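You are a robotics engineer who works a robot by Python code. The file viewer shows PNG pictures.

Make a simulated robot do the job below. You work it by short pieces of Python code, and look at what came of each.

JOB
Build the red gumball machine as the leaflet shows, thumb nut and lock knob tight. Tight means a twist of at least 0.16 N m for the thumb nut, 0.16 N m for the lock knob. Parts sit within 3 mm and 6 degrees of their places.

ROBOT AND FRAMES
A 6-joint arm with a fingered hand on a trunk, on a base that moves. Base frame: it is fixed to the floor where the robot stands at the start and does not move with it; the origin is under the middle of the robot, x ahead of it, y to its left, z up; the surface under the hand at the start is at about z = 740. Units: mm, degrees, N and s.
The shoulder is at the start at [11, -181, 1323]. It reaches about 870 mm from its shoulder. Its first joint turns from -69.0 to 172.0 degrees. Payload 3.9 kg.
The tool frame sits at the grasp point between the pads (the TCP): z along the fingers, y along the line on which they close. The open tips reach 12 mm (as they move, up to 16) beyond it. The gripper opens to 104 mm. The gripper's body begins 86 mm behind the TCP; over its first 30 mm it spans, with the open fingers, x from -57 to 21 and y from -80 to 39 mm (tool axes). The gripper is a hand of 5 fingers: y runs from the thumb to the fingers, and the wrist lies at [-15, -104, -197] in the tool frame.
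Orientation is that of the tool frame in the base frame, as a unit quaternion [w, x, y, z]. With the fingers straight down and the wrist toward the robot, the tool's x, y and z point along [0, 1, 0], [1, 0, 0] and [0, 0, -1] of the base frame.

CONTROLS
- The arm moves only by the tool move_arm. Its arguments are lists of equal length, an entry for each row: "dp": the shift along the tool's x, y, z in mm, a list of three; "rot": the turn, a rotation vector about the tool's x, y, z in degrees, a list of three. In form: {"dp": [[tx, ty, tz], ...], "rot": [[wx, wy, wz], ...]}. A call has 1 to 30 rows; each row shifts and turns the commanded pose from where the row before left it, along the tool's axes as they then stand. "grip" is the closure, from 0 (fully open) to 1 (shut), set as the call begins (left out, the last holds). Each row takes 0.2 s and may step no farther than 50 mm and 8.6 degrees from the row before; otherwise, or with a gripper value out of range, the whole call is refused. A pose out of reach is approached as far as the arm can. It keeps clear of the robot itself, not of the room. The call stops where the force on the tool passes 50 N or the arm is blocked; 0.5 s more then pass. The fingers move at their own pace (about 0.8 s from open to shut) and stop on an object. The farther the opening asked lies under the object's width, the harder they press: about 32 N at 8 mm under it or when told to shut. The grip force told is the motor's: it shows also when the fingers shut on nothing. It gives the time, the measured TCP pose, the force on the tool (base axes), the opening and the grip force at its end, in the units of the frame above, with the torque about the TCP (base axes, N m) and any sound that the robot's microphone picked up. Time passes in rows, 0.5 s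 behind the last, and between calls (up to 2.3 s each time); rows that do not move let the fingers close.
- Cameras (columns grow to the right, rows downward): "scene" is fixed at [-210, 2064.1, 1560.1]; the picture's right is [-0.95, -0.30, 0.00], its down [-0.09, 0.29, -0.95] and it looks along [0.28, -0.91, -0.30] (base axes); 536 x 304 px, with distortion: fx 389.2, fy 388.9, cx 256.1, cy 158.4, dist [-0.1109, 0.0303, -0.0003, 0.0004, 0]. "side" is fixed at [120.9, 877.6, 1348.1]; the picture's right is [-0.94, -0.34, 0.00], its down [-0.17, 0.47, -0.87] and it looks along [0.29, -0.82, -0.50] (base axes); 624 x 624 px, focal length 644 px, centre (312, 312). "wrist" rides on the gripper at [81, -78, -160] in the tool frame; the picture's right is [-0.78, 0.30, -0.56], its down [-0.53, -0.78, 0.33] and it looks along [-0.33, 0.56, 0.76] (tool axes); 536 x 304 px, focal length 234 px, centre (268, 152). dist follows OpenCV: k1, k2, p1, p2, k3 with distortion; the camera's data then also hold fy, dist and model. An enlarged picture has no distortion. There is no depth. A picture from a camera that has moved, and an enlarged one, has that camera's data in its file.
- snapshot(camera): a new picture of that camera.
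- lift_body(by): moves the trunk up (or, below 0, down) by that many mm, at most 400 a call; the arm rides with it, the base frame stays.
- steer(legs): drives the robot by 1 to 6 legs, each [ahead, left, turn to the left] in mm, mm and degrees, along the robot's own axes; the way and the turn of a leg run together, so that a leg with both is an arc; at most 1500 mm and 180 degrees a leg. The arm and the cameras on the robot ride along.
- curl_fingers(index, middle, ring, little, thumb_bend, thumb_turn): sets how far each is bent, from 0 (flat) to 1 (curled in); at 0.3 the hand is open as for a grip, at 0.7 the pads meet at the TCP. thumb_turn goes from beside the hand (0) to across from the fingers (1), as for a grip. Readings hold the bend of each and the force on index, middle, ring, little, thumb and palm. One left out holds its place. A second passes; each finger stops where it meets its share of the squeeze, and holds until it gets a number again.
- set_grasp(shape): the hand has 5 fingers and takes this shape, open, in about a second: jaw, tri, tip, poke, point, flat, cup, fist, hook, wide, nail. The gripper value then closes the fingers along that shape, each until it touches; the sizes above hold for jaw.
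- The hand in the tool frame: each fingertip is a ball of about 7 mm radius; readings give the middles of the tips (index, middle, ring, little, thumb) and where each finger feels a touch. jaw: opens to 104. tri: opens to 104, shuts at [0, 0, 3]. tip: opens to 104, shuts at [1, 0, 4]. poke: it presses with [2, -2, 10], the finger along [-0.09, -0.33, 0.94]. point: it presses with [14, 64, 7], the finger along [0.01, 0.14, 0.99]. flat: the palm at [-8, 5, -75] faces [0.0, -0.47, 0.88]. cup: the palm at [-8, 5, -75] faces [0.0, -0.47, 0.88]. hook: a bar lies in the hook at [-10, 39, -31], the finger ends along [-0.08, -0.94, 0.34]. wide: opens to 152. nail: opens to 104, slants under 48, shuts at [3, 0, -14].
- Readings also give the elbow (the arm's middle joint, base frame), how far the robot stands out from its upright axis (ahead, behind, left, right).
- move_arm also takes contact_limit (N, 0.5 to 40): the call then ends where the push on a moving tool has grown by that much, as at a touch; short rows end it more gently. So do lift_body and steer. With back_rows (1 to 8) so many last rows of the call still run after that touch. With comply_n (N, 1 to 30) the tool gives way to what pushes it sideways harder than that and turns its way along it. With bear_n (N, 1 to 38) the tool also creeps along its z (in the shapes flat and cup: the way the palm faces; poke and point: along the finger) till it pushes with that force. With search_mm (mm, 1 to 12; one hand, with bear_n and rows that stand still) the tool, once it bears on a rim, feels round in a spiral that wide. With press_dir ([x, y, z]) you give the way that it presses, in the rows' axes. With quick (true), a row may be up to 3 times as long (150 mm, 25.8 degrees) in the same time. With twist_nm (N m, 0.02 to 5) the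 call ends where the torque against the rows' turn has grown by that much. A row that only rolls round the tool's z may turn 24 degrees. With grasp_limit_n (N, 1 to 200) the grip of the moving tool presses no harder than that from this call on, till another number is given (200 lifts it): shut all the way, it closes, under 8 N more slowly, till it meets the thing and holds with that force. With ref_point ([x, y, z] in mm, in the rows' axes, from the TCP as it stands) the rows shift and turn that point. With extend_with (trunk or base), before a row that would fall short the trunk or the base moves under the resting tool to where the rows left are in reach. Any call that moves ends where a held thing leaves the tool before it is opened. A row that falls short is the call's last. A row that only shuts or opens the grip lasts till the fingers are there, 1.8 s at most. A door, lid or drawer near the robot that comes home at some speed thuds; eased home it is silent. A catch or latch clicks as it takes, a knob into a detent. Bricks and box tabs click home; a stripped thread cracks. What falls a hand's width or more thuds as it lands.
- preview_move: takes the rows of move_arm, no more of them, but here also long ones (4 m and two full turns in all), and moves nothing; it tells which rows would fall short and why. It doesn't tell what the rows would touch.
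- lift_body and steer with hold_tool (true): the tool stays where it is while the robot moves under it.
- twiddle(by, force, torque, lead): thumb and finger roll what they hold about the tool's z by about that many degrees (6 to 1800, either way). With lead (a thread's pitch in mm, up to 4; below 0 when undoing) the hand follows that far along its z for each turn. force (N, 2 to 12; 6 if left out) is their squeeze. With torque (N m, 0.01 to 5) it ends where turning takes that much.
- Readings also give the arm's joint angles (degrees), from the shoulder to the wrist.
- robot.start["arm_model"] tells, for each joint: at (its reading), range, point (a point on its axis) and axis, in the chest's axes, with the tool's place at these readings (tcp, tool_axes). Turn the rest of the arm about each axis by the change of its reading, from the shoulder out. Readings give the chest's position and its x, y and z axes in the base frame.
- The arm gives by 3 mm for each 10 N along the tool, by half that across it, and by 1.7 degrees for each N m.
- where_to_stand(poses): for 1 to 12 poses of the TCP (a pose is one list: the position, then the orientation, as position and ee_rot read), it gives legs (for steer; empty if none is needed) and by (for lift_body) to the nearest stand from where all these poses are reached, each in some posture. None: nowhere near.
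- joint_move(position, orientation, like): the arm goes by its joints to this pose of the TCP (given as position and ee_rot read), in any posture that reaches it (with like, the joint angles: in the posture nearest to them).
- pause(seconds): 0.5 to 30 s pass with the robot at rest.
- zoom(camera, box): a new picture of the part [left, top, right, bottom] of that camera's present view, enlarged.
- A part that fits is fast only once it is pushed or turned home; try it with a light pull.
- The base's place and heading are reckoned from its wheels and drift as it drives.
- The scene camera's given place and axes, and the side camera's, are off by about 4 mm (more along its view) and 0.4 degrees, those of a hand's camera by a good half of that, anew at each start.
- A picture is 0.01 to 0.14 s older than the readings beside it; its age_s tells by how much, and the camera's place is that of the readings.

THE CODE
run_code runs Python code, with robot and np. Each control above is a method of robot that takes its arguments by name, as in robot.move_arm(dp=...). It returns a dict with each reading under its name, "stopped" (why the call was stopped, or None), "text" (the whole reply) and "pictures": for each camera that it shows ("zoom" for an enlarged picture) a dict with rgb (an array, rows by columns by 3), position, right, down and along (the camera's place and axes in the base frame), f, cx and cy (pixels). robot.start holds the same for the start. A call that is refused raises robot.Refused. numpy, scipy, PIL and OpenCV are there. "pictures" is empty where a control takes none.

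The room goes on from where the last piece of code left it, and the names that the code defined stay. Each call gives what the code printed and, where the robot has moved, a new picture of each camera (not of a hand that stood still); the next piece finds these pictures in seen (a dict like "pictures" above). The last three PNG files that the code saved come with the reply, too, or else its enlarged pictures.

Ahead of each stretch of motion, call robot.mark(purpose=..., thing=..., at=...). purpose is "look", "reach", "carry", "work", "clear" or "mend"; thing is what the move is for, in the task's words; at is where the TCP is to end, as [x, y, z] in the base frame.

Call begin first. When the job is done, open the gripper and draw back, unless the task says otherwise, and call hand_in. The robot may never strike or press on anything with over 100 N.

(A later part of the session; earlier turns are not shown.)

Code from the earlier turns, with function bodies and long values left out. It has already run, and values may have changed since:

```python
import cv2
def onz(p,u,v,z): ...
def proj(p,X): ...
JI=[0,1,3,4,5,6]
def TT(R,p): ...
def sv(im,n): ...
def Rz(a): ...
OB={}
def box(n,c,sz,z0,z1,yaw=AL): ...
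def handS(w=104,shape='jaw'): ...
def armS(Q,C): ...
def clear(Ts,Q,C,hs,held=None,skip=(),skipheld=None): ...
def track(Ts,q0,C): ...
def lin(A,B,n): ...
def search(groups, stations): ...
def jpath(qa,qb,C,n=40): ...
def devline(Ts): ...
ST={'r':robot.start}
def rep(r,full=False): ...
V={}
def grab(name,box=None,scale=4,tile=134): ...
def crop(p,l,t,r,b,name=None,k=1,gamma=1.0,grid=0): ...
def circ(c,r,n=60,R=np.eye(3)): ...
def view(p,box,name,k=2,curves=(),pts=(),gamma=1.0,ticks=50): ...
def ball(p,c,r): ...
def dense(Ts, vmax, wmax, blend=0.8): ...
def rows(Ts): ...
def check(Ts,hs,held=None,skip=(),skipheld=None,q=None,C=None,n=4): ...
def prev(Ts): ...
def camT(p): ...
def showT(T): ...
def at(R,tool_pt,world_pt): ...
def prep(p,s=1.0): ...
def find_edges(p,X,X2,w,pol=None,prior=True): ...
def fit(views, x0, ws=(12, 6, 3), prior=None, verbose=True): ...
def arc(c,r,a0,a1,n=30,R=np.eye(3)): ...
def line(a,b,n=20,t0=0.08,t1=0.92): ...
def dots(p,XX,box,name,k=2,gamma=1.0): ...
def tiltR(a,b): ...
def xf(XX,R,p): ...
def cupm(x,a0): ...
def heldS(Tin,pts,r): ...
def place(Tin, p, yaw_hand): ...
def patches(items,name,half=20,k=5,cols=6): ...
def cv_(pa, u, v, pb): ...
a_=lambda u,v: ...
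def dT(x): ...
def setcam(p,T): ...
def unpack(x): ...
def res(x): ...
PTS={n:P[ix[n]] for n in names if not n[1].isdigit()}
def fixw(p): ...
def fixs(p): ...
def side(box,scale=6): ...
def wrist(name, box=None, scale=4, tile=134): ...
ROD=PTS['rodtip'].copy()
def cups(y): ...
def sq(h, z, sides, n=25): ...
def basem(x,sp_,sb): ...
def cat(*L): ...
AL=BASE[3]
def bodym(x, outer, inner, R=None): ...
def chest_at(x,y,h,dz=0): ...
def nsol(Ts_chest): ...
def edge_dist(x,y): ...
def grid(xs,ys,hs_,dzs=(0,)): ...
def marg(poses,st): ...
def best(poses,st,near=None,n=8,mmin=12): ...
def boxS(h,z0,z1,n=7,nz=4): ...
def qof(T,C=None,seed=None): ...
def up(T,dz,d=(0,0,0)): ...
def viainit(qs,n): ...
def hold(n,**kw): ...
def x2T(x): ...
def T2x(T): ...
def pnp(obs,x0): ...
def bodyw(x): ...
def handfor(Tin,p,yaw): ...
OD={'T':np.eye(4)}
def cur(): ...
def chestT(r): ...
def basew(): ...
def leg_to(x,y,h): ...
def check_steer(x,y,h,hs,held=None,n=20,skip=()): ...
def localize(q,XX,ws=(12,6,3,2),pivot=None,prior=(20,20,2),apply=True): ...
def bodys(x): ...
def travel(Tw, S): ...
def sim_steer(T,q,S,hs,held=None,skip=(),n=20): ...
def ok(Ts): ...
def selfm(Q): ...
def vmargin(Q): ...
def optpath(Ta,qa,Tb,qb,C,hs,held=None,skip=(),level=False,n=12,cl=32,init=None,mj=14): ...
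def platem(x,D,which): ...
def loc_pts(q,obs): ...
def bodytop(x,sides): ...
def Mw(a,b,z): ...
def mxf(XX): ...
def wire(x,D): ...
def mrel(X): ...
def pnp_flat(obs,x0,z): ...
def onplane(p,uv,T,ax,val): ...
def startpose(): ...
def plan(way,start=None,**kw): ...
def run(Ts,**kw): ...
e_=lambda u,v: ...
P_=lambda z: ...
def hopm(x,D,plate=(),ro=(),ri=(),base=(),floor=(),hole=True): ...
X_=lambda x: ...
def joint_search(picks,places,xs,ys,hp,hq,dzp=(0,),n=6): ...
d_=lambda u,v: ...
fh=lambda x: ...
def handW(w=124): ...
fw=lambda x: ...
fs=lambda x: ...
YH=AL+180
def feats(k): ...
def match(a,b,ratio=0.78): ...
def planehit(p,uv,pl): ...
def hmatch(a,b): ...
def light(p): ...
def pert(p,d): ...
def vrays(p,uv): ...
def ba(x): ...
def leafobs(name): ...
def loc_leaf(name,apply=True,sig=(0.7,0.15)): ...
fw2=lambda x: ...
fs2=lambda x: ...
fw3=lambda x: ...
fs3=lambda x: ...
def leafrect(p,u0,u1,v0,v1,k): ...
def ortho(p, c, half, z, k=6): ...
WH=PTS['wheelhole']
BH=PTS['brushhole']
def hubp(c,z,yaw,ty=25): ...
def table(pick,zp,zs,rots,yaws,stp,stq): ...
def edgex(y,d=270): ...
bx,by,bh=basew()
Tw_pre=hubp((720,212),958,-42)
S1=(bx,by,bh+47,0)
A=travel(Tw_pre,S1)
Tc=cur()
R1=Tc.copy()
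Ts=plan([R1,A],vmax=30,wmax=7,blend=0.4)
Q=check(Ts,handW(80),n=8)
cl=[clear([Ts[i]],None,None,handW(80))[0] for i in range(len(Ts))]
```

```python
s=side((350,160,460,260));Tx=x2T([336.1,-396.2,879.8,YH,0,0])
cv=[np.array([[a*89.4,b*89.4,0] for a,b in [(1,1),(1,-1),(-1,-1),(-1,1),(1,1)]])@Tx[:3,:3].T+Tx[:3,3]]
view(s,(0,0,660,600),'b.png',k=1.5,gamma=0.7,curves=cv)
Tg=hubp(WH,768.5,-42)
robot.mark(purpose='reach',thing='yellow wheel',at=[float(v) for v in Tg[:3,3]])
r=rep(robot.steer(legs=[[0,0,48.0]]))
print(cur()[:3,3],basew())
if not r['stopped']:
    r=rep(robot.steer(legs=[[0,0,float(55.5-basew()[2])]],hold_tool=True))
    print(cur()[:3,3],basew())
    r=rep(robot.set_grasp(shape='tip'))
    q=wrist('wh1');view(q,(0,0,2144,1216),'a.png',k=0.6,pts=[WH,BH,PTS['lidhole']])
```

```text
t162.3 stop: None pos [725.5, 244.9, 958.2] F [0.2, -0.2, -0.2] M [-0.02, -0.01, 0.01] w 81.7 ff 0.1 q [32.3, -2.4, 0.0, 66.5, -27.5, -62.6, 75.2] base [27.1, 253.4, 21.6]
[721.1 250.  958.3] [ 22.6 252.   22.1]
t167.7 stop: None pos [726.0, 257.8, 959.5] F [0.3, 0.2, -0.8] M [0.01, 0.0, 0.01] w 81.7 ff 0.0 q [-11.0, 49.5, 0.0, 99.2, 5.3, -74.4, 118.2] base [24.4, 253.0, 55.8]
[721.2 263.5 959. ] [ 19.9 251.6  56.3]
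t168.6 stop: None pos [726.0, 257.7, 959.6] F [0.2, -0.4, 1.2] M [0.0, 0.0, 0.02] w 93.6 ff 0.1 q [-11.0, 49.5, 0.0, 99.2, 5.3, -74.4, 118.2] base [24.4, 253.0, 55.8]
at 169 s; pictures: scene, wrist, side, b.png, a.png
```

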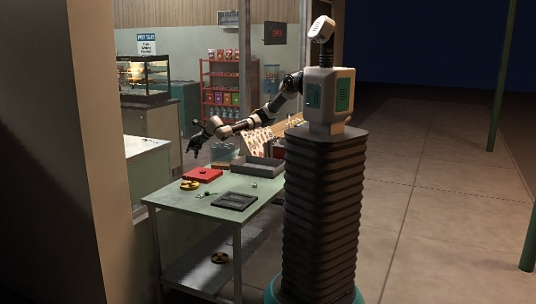

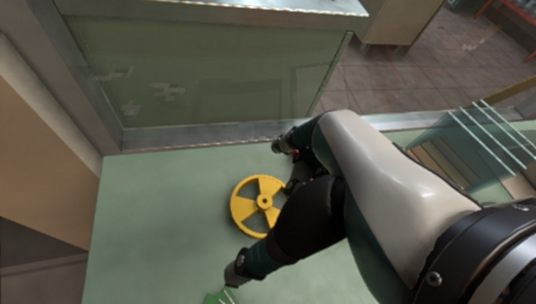

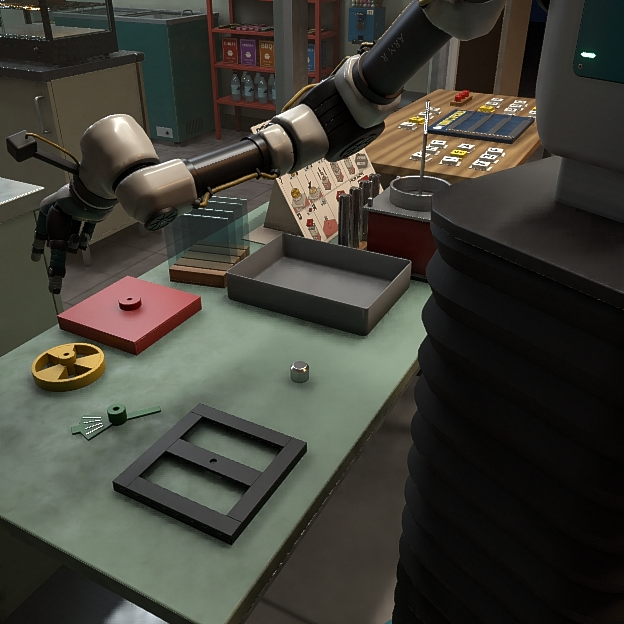

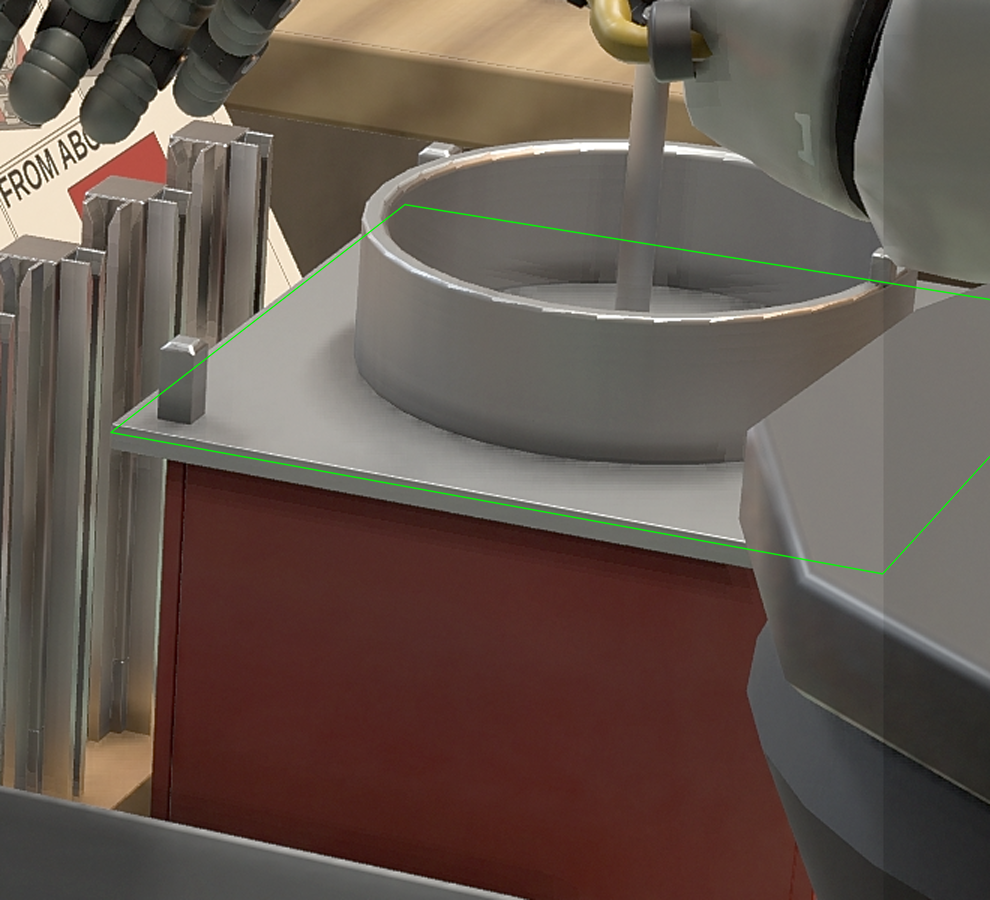

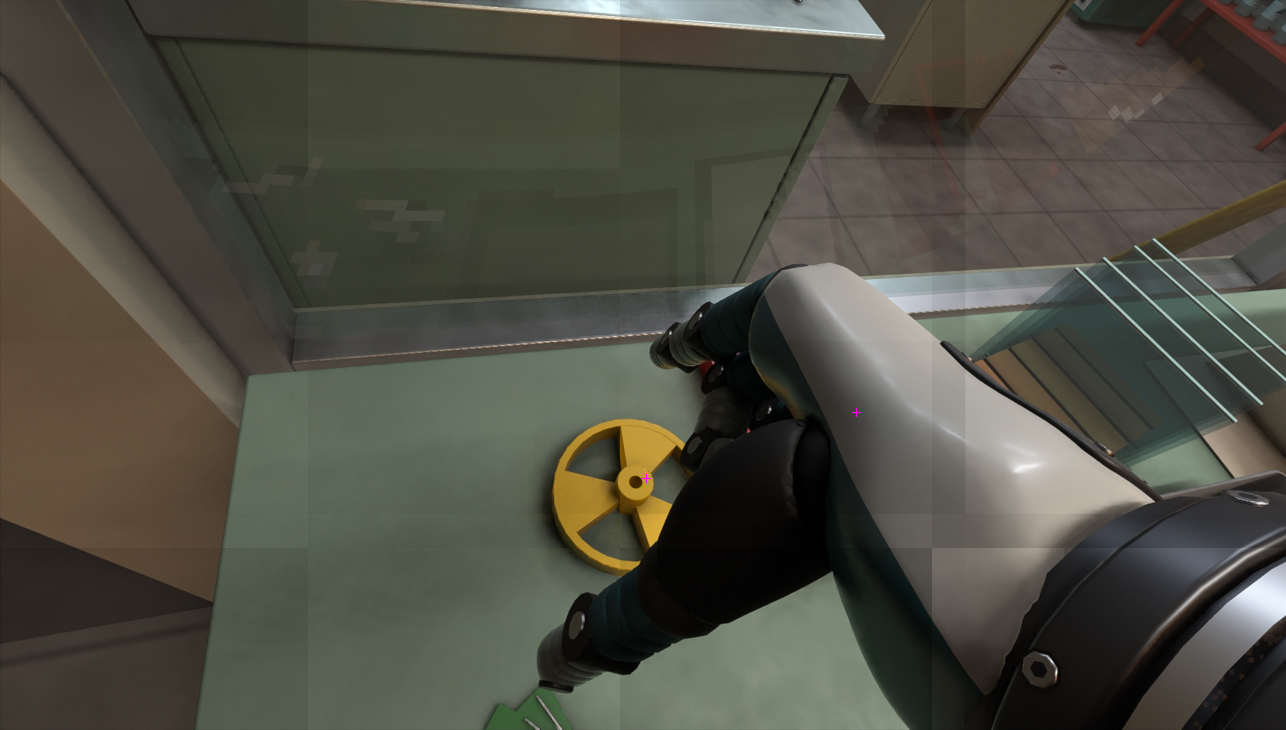

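```python
q=V['wh1']
for uv in [(293,372),(450,357),(640,337),(930,316)]: print(mrel(onz(q,uv[0]/0.6,uv[1]/0.6,742)))
c0=onz(q,635/0.6,481.5/0.6,774.9);print(c0)
def whm(x,D,outer=((40,200),),hub=((0,360),),hole=True,spk=()):
    # frame at hub top centre; D: r outer, drop of rim, r hub, r hole
    L=[arc([0,0,-D[1]],D[0],a,b,int((b-a)/4)) for a,b in outer]+[arc([0,0,0],D[2],a,b,int((b-a)/10)) for a,b in hub]
    if hole:L.append(arc([0,0,0],D[3],0,360,20))
    for a in spk: L.append(line([20*np.cos(np.radians(a)),20*np.sin(np.radians(a)),-D[1]],[46*np.cos(np.radians(a)),46*np.sin(np.radians(a)),-D[1]],10,0,1))
    return xf(cat(*L),tiltR(x[4],x[5])@Rz(x[3]),x[:3])
f1=lambda y: whm([y[0],y[1],774.9,0,0,0],[y[2],14,y[3],y[4]],outer=((-30,170),),hub=((-70,110),))
y=fit([(q,f1)],[c0[0],c0[1],55.6,13,4.7],ws=(8,4,2))
view(q,(880,660,1200,980),'a.png',k=3,pts=f1(y)[0])
sv(ortho(q,y[:2],70,761,5),'b.png')
```

```text
[483.7 890.5 742. ]
[485.5 778.8 742. ]
[490.2 619.3 742. ]
[487.5 310.8 742. ]
[773.5 209.5 774.9]
fit [773.01, 209.25, 55.37, 12.41, 4.52] sd [0.07, 0.08, 0.08, 0.14, 0.08] n 85 med 0.23 inl 1.00
at 169 s; pictures: a.png, b.png
```

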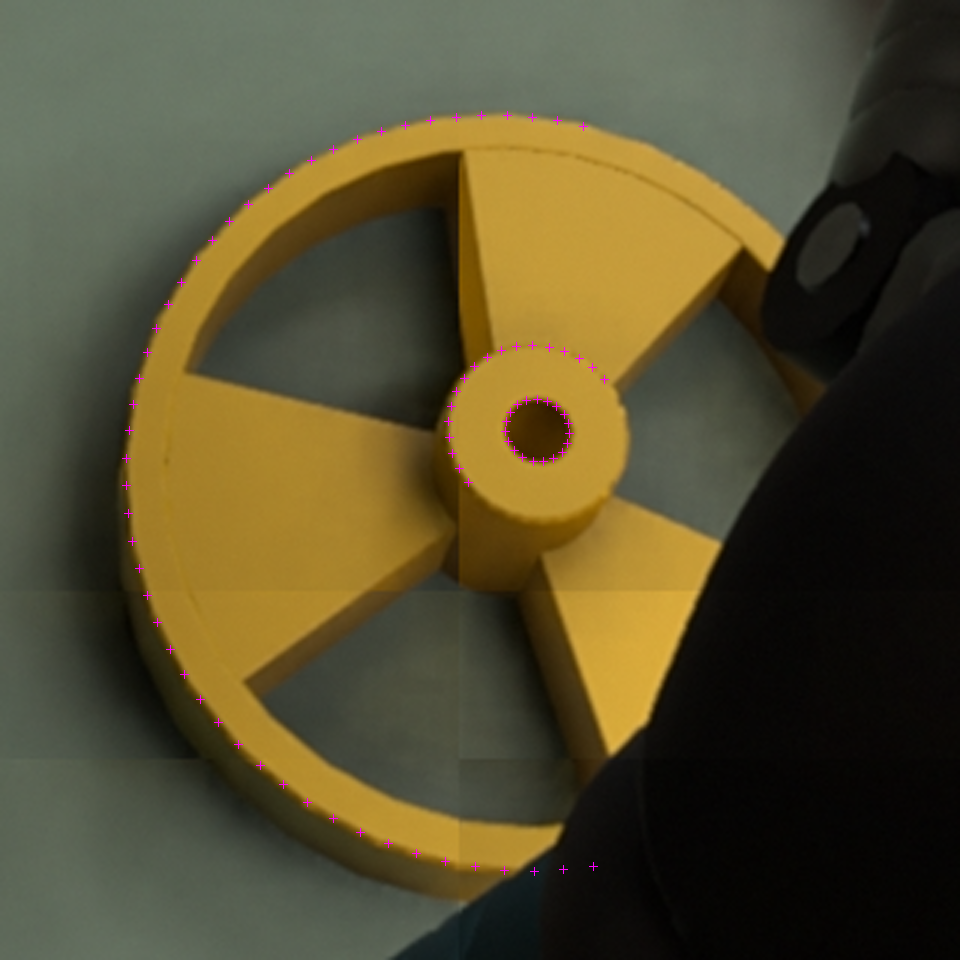

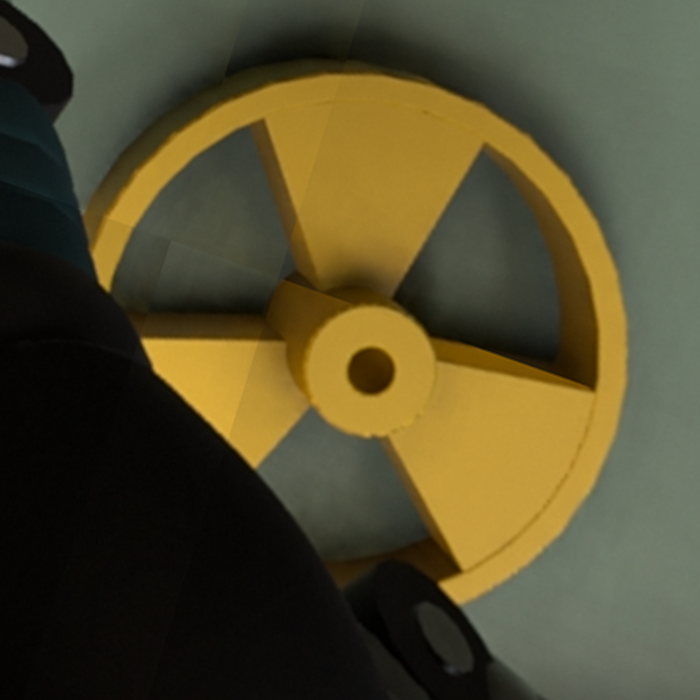

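```python
box('window',Mw(545,300,0)[:2],(100,2400),700,2000,AL)
bx,by,bh=basew();th=np.degrees(np.arctan2(WH[1]-by,WH[0]-bx)-np.arctan2(y[1]-by,y[0]-bx))
D=TT(Rz(th),[bx,by,0])@TT(np.eye(3),[-bx,-by,0]);OD['T']=D@OD['T'];q.update(setcam(q,D@camT(q)));q['T']=D@q['T']
WHc=(D@np.r_[y[0],y[1],774.9,1])[:3];print(th,WHc)
print(ST['r']['text'][:700])
s=side((15,170,125,310));T=cur();hs=handS(93,'tip');X=hs[:,:3]@T[:3,:3].T+T[:3,3]
im=view(s,(0,0,660,840),None,k=1.4,gamma=0.55)
for P,rr in zip(X[:29],hs[:29,3]):
    u,v=proj(s,P)*1.4;cv2.circle(im,(int(u),int(v)),int(rr*s['f']*1.4/((P-s['position'])@s['along'])),(0,255,0),1)
sv(np.hstack([im,view(s,(0,0,660,840),None,k=1.4,gamma=0.55)]),'a.png')
```

```text
-0.6223538876073897 [772.5 201.1 774.9]
time_s: 168.6
position: [726.0, 257.7, 959.6]
ee_rot: [-0.093, 0.88, 0.424, 0.195]
force: [0.2, -0.4, 1.2]
moment: [0.0, 0.0, 0.02]
width: 93.6
finger_force: 0.1
shape: tip
bend: [0.32, 0.9, 0.93, 0.93, 0.35, 0.98]
finger forces: [0.1, 0.0, 0.0, 0.0, 0.0, 0.1]
fingertips: [[1.8, 55.6, 4.7], [-8.9, -3.9, -42.5], [-24.5, -6.9, -52.0], [-36.1, -9.7, -57.4], [-0.1, -59.3, 1.4]]
joint angles: [-11.0, 49.5, 0.0, 99.2, 5.3, -74.4, 118.2]
elbow: [383.8, 6.6, 1132.5]
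trunk travel left (down, up): [-454.0, 3.0]
robot x, y, heading: [24.4, 253.0, 55.8]
stands out: [413.0, 308.0, 292.0, 642.0]
chest position: [11.5, 225.9, 1352.9]
chest axes: [[0.5582, 0.8297, -0.0001], [-0.8297, 0.5582, 0.0019], [0.001
at 169 s; pictures: a.png
```

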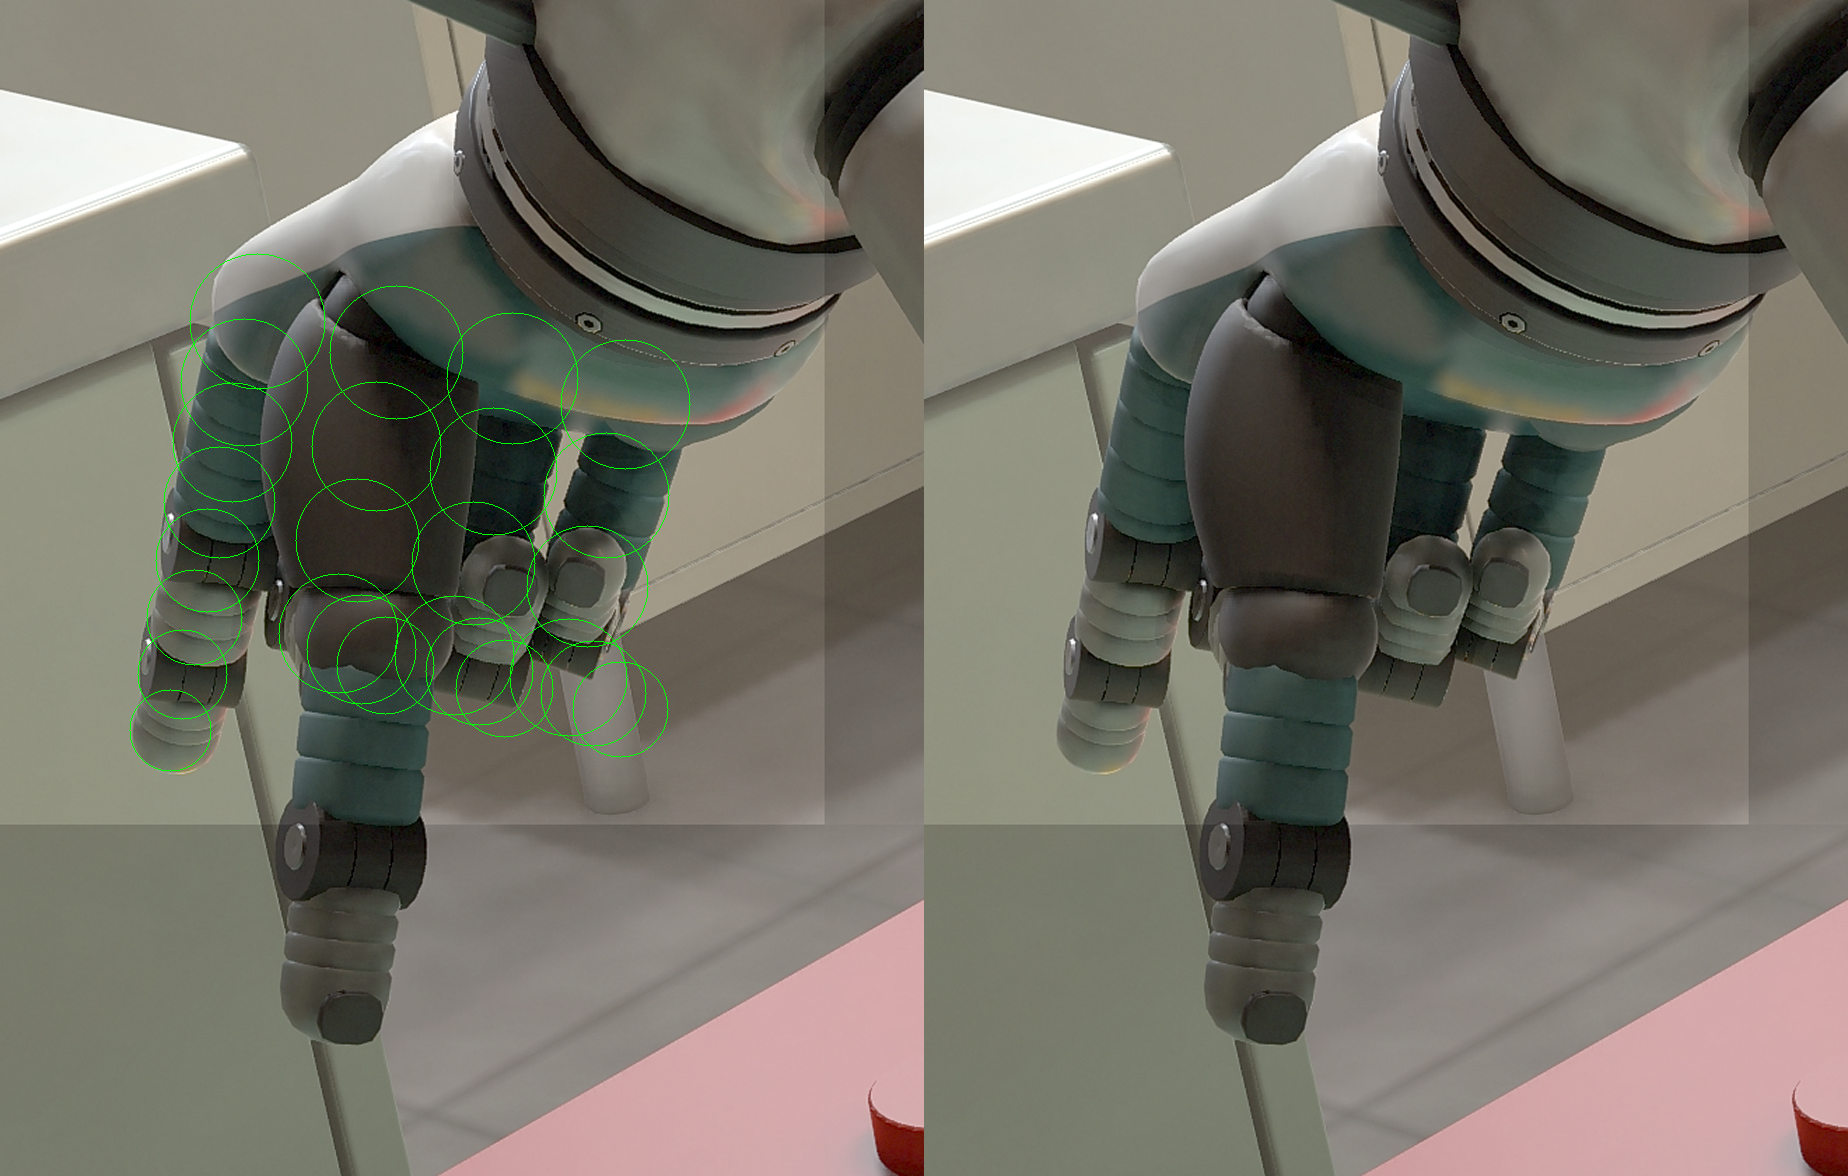

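```python
Tg=hubp(WHc,770.5,-42,22)
Ts=plan([up(Tg,45),up(Tg,8)],vmax=34,blend=0.4)
check(Ts,handS(45,'tip'),skip=('wheel',));print(ok(Ts))
robot.mark(purpose='reach',thing='yellow wheel',at=[float(v) for v in Tg[:3,3]])
r=run(Ts,grip=0.55)
print(r['fingertips'])
q=wrist('wh2',box=[134,36,402,304])
f1=lambda y: whm([y[0],y[1],y[2],0,0,0],[55.4,14,12.4,4.5],outer=((0,160),),hub=((-10,110),))
y=fit([(q,f1)],[WHc[0],WHc[1],774.9],ws=(12,8,4,2),prior=[5,5,2])
view(q,(0,0,1072,1072),'a.png',k=1,pts=f1(y)[0])
T=cur();print([(T@np.r_[t,1])[:3].round(1).tolist() for t in np.array(r['fingertips'])[[0,4]]],(np.linalg.inv(T)@np.r_[y[0],y[1],y[2]-4.4+8,1]).round(1))
s=side((20,280,130,400));view(s,(0,0,660,720),'b.png',k=1.3,gamma=0.7)
```

```text
rows 7 ikerr 0.0 margin 41 maxstep 11 min|q6| 41 qend [  8.  33.  46. -10. -41. 112.] [(24.9, 'h:lid', 7), (32.9, 'h:table', 7), (83.5, 'h:lidboss', 7), (106.2, 'h:brush', 7)]
True
t170.8 stop: None pos [779.6, 203.0, 781.9] F [0.2, 0.7, -0.1] M [0.02, 0.02, 0.03] w 45.2 ff 0.0 q [8.8, 33.0, 0.0, 45.4, -10.9, -40.1, 111.9] base [24.4, 253.0, 55.8]
  err [2.7 0.5 0.1] [-0.02, -0.19, 0.17]
[[-0.9, 29.7, 4.4], [-8.7, -4.3, -47.5], [-25.4, -6.9, -55.2], [-37.1, -8.0, -62.0], [0.3, -31.7, 2.8]]
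fit [771.7, 200.54, 773.83] sd [0.06, 0.04, 0.18] n 75 med 0.49 inl 0.85
[[797.3, 180.6, 777.5], [751.9, 222.0, 779.3]] [-3.  -2.6  3.6  1. ]
at 171 s; pictures: scene, wrist, side, a.png, b.png
```

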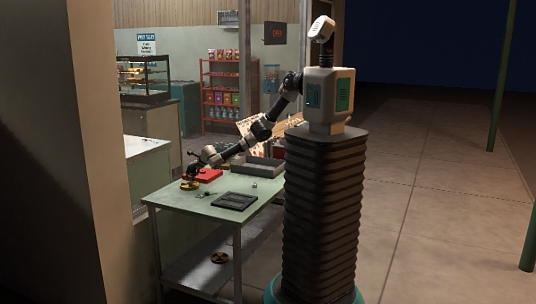

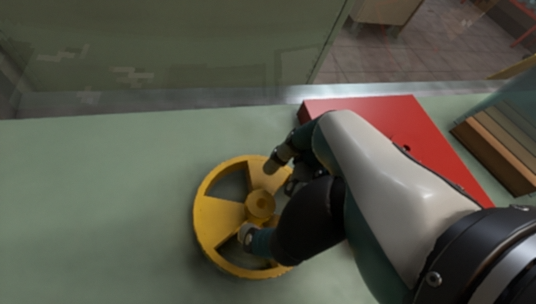

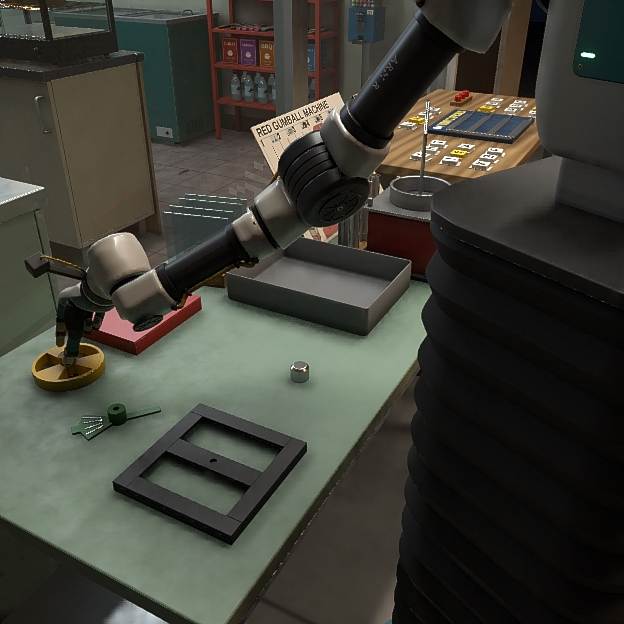

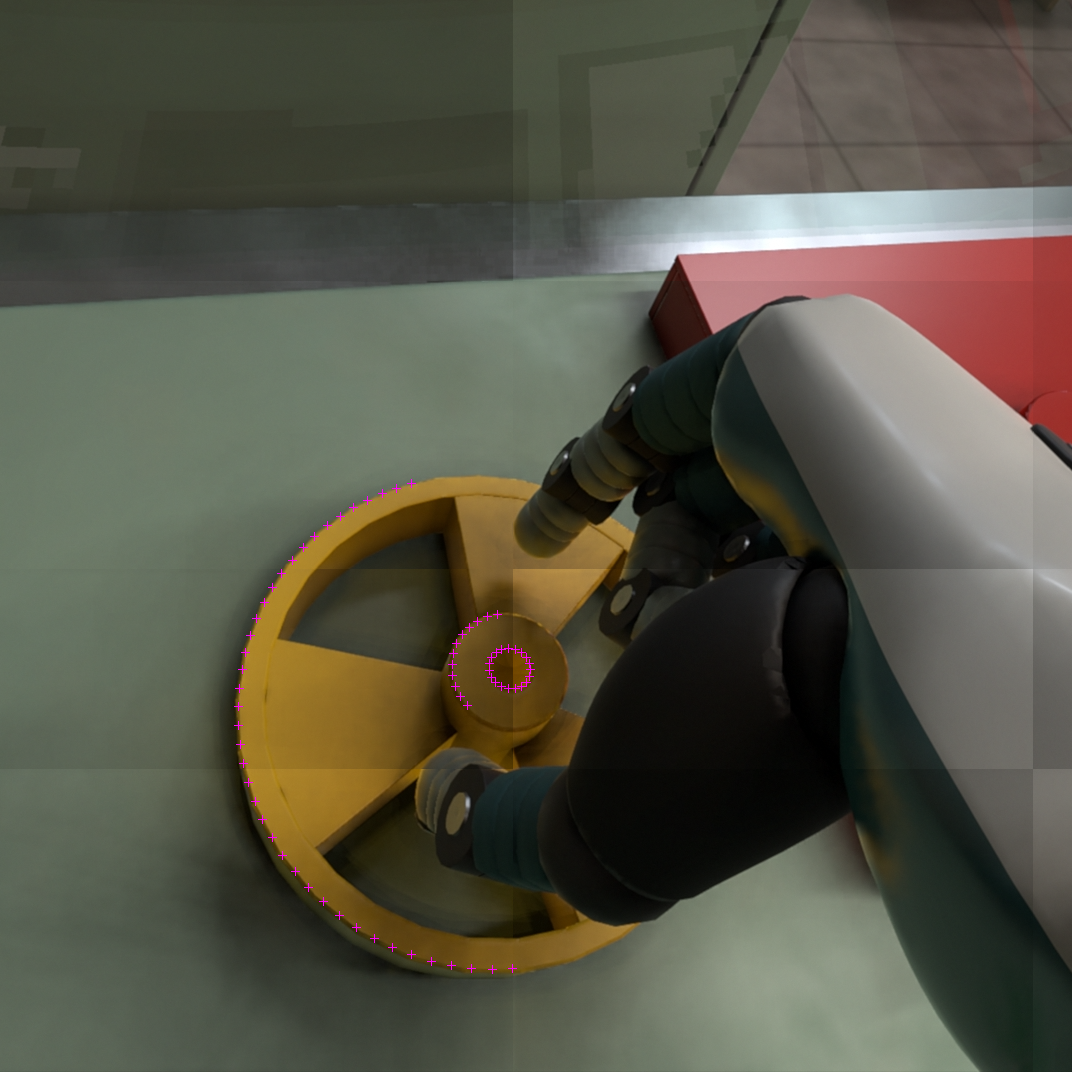

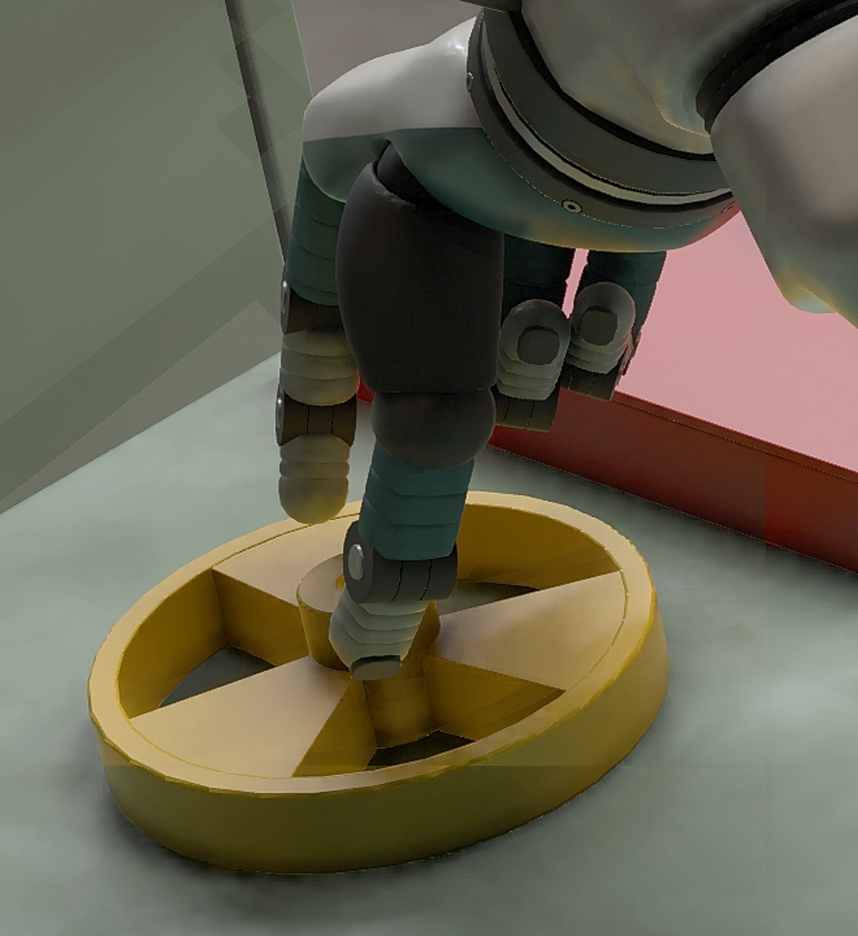

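```python
WHc=np.array([771.7,200.5,774.4])
Tg=at(cur()[:3,:3],[0,-0.9,3.6],[WHc[0],WHc[1],769.2])
Ts=[startpose()]+lin(cur(),Tg,3)
r=run(Ts,contact_limit=3)
T=cur();tp=[(T@np.r_[t,1])[:3] for t in np.array(r['fingertips'])[[0,4]]];print(np.round(tp,1),np.mean(tp,0),r['finger forces'])
if np.linalg.norm(np.mean(tp,0)[:2]-WHc[:2])<2.2:
    r=hold(3,grip=1,grasp_limit_n=16)
    print(r['finger forces'],r['fingertips'],r['touch'])
q=wrist('wh3',box=[134,36,402,304]);view(q,(0,300,1072,1072),'a.png',k=1,gamma=0.8)
s=side((20,280,130,400));view(s,(0,0,660,720),'b.png',k=1.3,gamma=0.7)
```

```text
t172.3 stop: None pos [776.4, 201.5, 773.7] F [0.1, 0.1, 0.7] M [0.01, 0.03, -0.01] w 45.6 ff 0.2 q [9.4, 32.2, 0.0, 43.0, -12.8, -38.4, 113.2] base [24.4, 253.0, 55.8]
  err [0.9 0.6 0.6] [-0.03, -0.06, 0.04]
[[795.  180.3 768.9]
 [749.6 221.6 770.6]] [772.3 201.  769.7] [0.1, 0.0, 0.0, 0.0, 0.1, 0.1]
t174.9 stop: None pos [776.7, 201.5, 773.9] F [-0.4, -0.2, 0.2] M [0.0, 0.02, -0.01] w 19.2 ff 16.7 q [9.5, 32.2, 0.0, 42.9, -12.7, -38.4, 113.1] base [24.4, 253.0, 55.8]
[13.7, 0.0, 0.0, 0.0, 13.8, 0.0] [[3.7, 14.7, 3.7], [-8.9, -3.5, -57.4], [-24.6, -5.5, -64.4], [-35.8, -5.7, -69.2], [0.0, -18.9, 1.9]] [[2.0, 11.4, 3.9], None, None, None, [1.2, -13.4, 2.9]]
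at 175 s; pictures: scene, wrist, side, a.png, b.png
```

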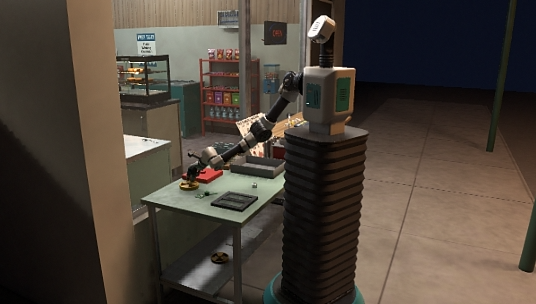

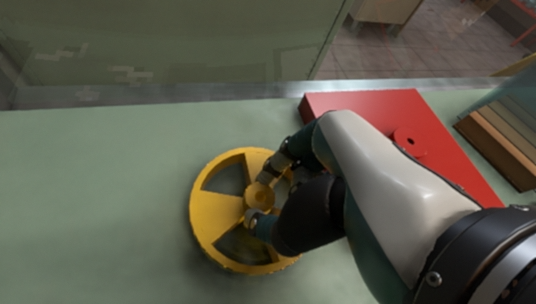

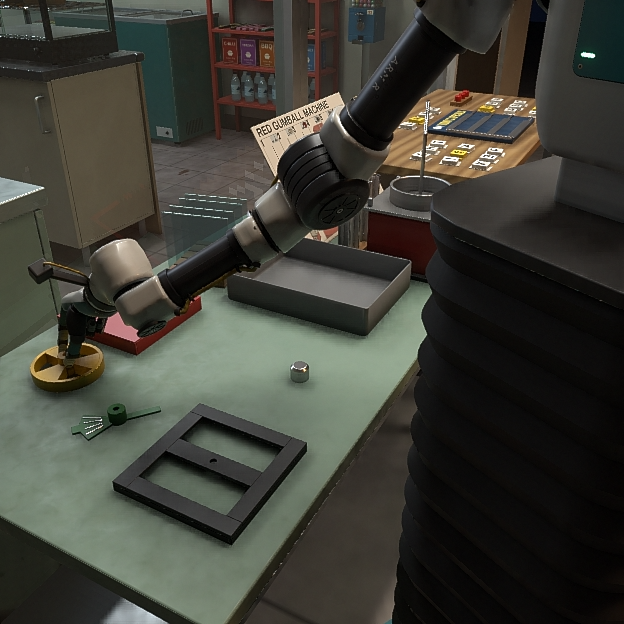

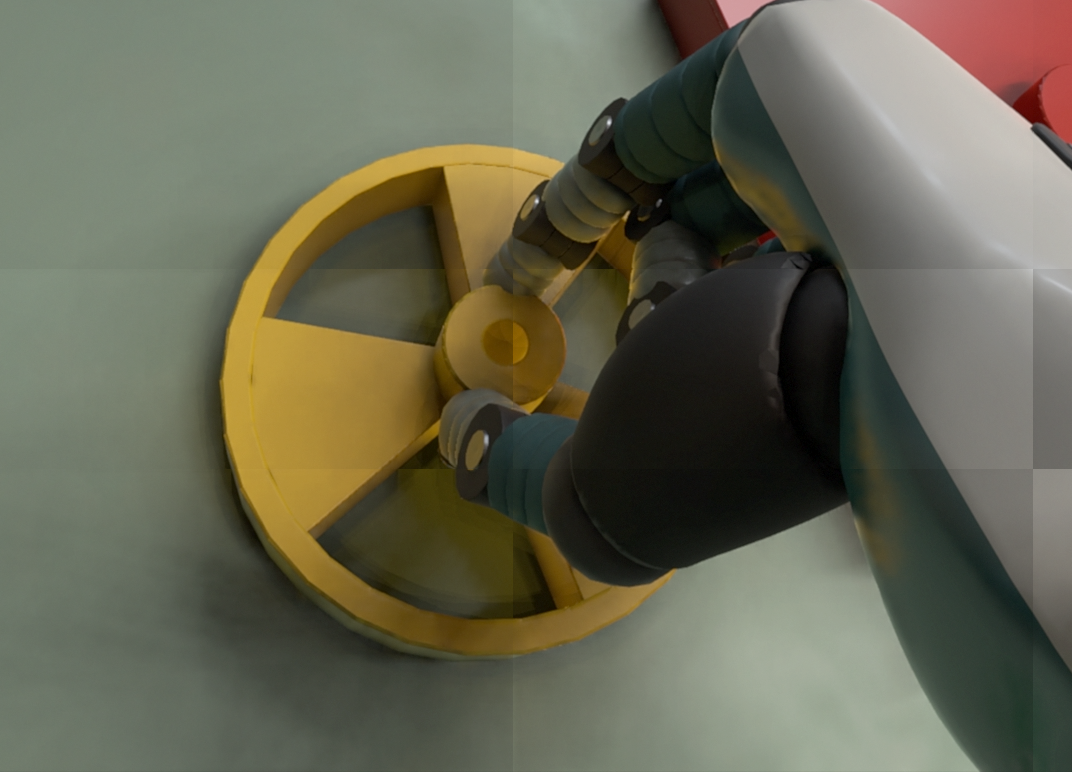

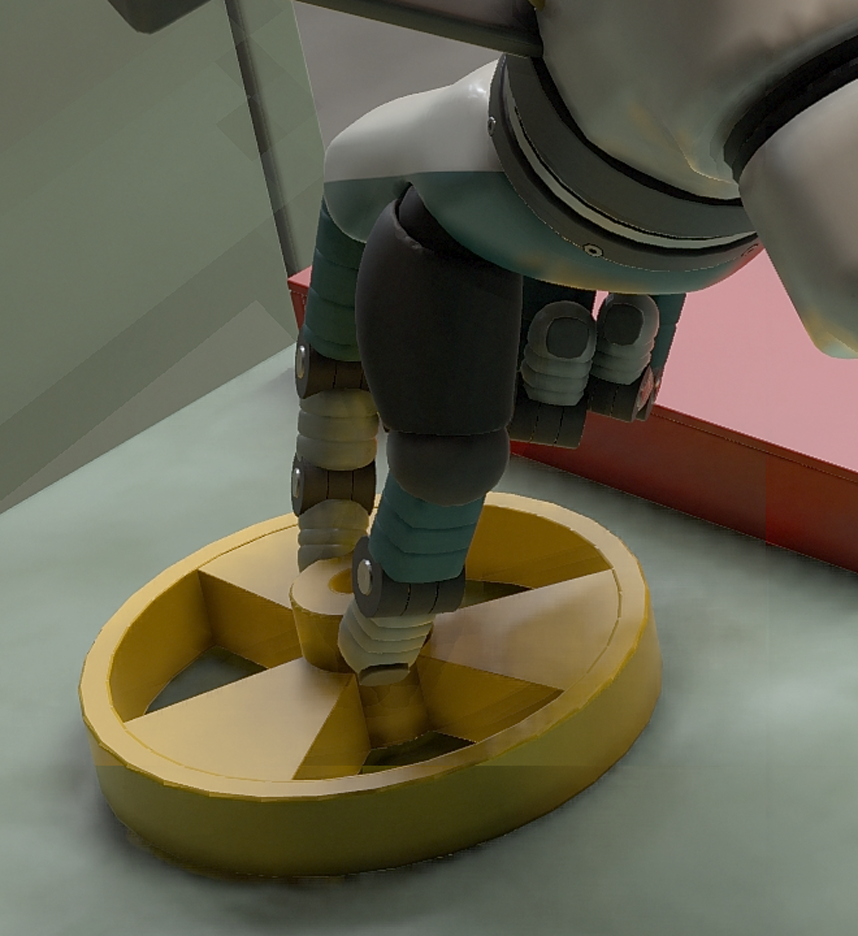

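```python
bx,by,bh=basew();print(bx,by,bh)
for h in (-5,-10,-15,-20,-25): print(h,[round(float(marg([hubp(ROD,z,-73,22)],[(bx,by,h,0)])[0])) for z in (1125,1010,908)])
Rg=cur()[:3,:3]
for rad in (660,700,740):
  for z in (960,1040,1130):
    for dr in (0,8):
      P=np.array([bx,by,0])+Rz(-4+dr)@np.array([rad,0,0])+[0,0,z]
      print(rad,z,dr,[round(float(marg([hubp(P,z,yw,22)],[(bx,by,bh,0)])[0])) for yw in (-60,-42,-25,-10)],end=' | ')
    print()
```

```text
19.88113728225786 251.60317927132297 55.71599601293366
-5 [-99, -99, 25]
-10 [-99, -99, 35]
-15 [7, 31, 42]
-20 [33, 44, 45]
-25 [29, 45, 45]
660 960 0 [20, 13, -99, -99] | 660 960 8 [16, 27, 39, 28] | 
660 1040 0 [-99, -99, -99, -99] | 660 1040 8 [5, 16, 18, -99] | 
660 1130 0 [-99, -99, -99, -99] | 660 1130 8 [-7, 4, -99, -99] | 
700 960 0 [24, 21, -99, -99] | 700 960 8 [21, 31, 40, 32] | 
700 1040 0 [17, -99, -99, -99] | 700 1040 8 [10, 20, 27, -99] | 
700 1130 0 [-99, -99, -99, -99] | 700 1130 8 [-1, 9, -99, -99] | 
740 960 0 [29, 27, 12, -99] | 740 960 8 [27, 36, 42, 35] | 
740 1040 0 [20, -99, -99, -99] | 740 1040 8 [16, 25, 32, 22] | 
740 1130 0 [-99, -99, -99, -99] | 740 1130 8 [5, 14, 22, -99] |
at 175 s; pictures: none, as the robot has not moved
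```

```python
OB.pop('wheel',None)
Tin=np.linalg.inv(cur())@x2T([WHc[0]+1,WHc[1]+1.5,774.4,83,0,0])
wp=np.array([[50*np.cos(a),50*np.sin(a),z] for a in np.linspace(0,2*np.pi,17)[:-1] for z in (-20,-27)]);HELD=heldS(Tin,wp,6.5);HS=handS(20,'tip')
Tc=cur();Tl=up(Tc,200);Tl[:3,3]+=[-14,8,0];Tl[:3,:3]=Rz(-3)@Tl[:3,:3]
Ts=[startpose()]+[up(Tc,4),up(Tc,14)]+plan([Tl],start=up(Tc,14),vmax=36)[1:]
Q=check(Ts,HS,HELD,skip=('table',));print(ok(Ts))
lg=sim_steer(Tl,Q[-1],(bx,by,bh-48,0),HS,HELD)
Te=TT(Rz(-48),[bx,by,0])@TT(np.eye(3),[-bx,-by,0])@Tl;print(Te[:3,3],[round(float(marg([Te],[(bx,by,h,0)])[0])) for h in (8,0,-10,-22,-25)],clear([Te],qof(Te,chest_at(bx,by,-22))[None],chest_at(bx,by,-22),HS,HELD)[:4])
robot.mark(purpose='carry',thing='yellow wheel',at=[float(v) for v in hubp(ROD,908,-73,22)[:3,3]])
r=run(Ts);print(r['finger forces'],r['fingertips'],r['touch'])
q=wrist('wh4',box=[134,36,402,304])
DW=[55.4,14,12.4,4.5]
fwh=lambda x: whm(x,DW,outer=((-90,110),),hub=((-110,10),),spk=(-26.5,26.5,-93.5))
x0=T2x(q['T']@Tin);print(x0.round(1))
xw=fit([(q,fwh)],x0,ws=(16,8,4,2),prior=[3,3,2,3,4,4])
view(q,(0,300,1072,1072),'a.png',k=1,gamma=0.8,pts=fwh(xw)[0])
s=side((0,180,130,300));Tx=x2T(xw);view(s,(0,0,780,720),'b.png',k=1.3,gamma=0.7,curves=[circ([0,0,z],55.4)@Tx[:3,:3].T+Tx[:3,3] for z in (-14,-33)])
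```

```text
rows 9 ikerr 0.0 margin 40 maxstep 10 min|q6| 38 qend [-12.  59.  94.  15. -75. 122.] [(20.1, 'h:lid', 0), (29.3, 'p:lid', 0), (79.9, 'h:lidboss', 0), (83.5, 'p:brush', 3)]
True
steer [  0.   0. -48.] clear (43.1, 'p:dring', 1.0) edge 275
[ 481.4 -326.9  973.3] [29, 38, 42, 29, 26] [(43.1, 'p:dring', 0), (43.3, 'p:peg0', 0), (45.6, 'p:post0', 0), (46.2, 'p:post1', 0)]
t177.4 stop: None pos [760.9, 209.2, 974.4] F [0.7, 0.0, -0.8] M [-0.02, 0.0, 0.02] w 19.4 ff 15.7 q [-13.0, 58.9, 0.0, 95.0, 14.5, -74.8, 122.7] base [24.4, 253.0, 55.8]
  err [-2.4 -0.9  0.2] [-0.05, 0.07, 0.09]
[13.9, 0.0, 0.0, 0.0, 14.0, 0.0] [[3.7, 14.7, 3.7], [-8.7, -3.2, -57.9], [-25.1, -4.9, -65.4], [-37.4, -5.8, -70.6], [4.0, -17.3, 3.1]] [[3.4, 11.5, 3.8], None, None, None, [3.9, -12.7, 2.8]]
[756.5 209.1 974.6  80.1  -0.1   0.1]
fit [757.86, 210.03, 976.29, 76.41, -0.16, 6.69] sd [0.09, 0.09, 0.29, 0.17, 0.39, 0.2] n 78 med 0.92 inl 0.72
at 177 s; pictures: scene, wrist, side, a.png, b.png
```

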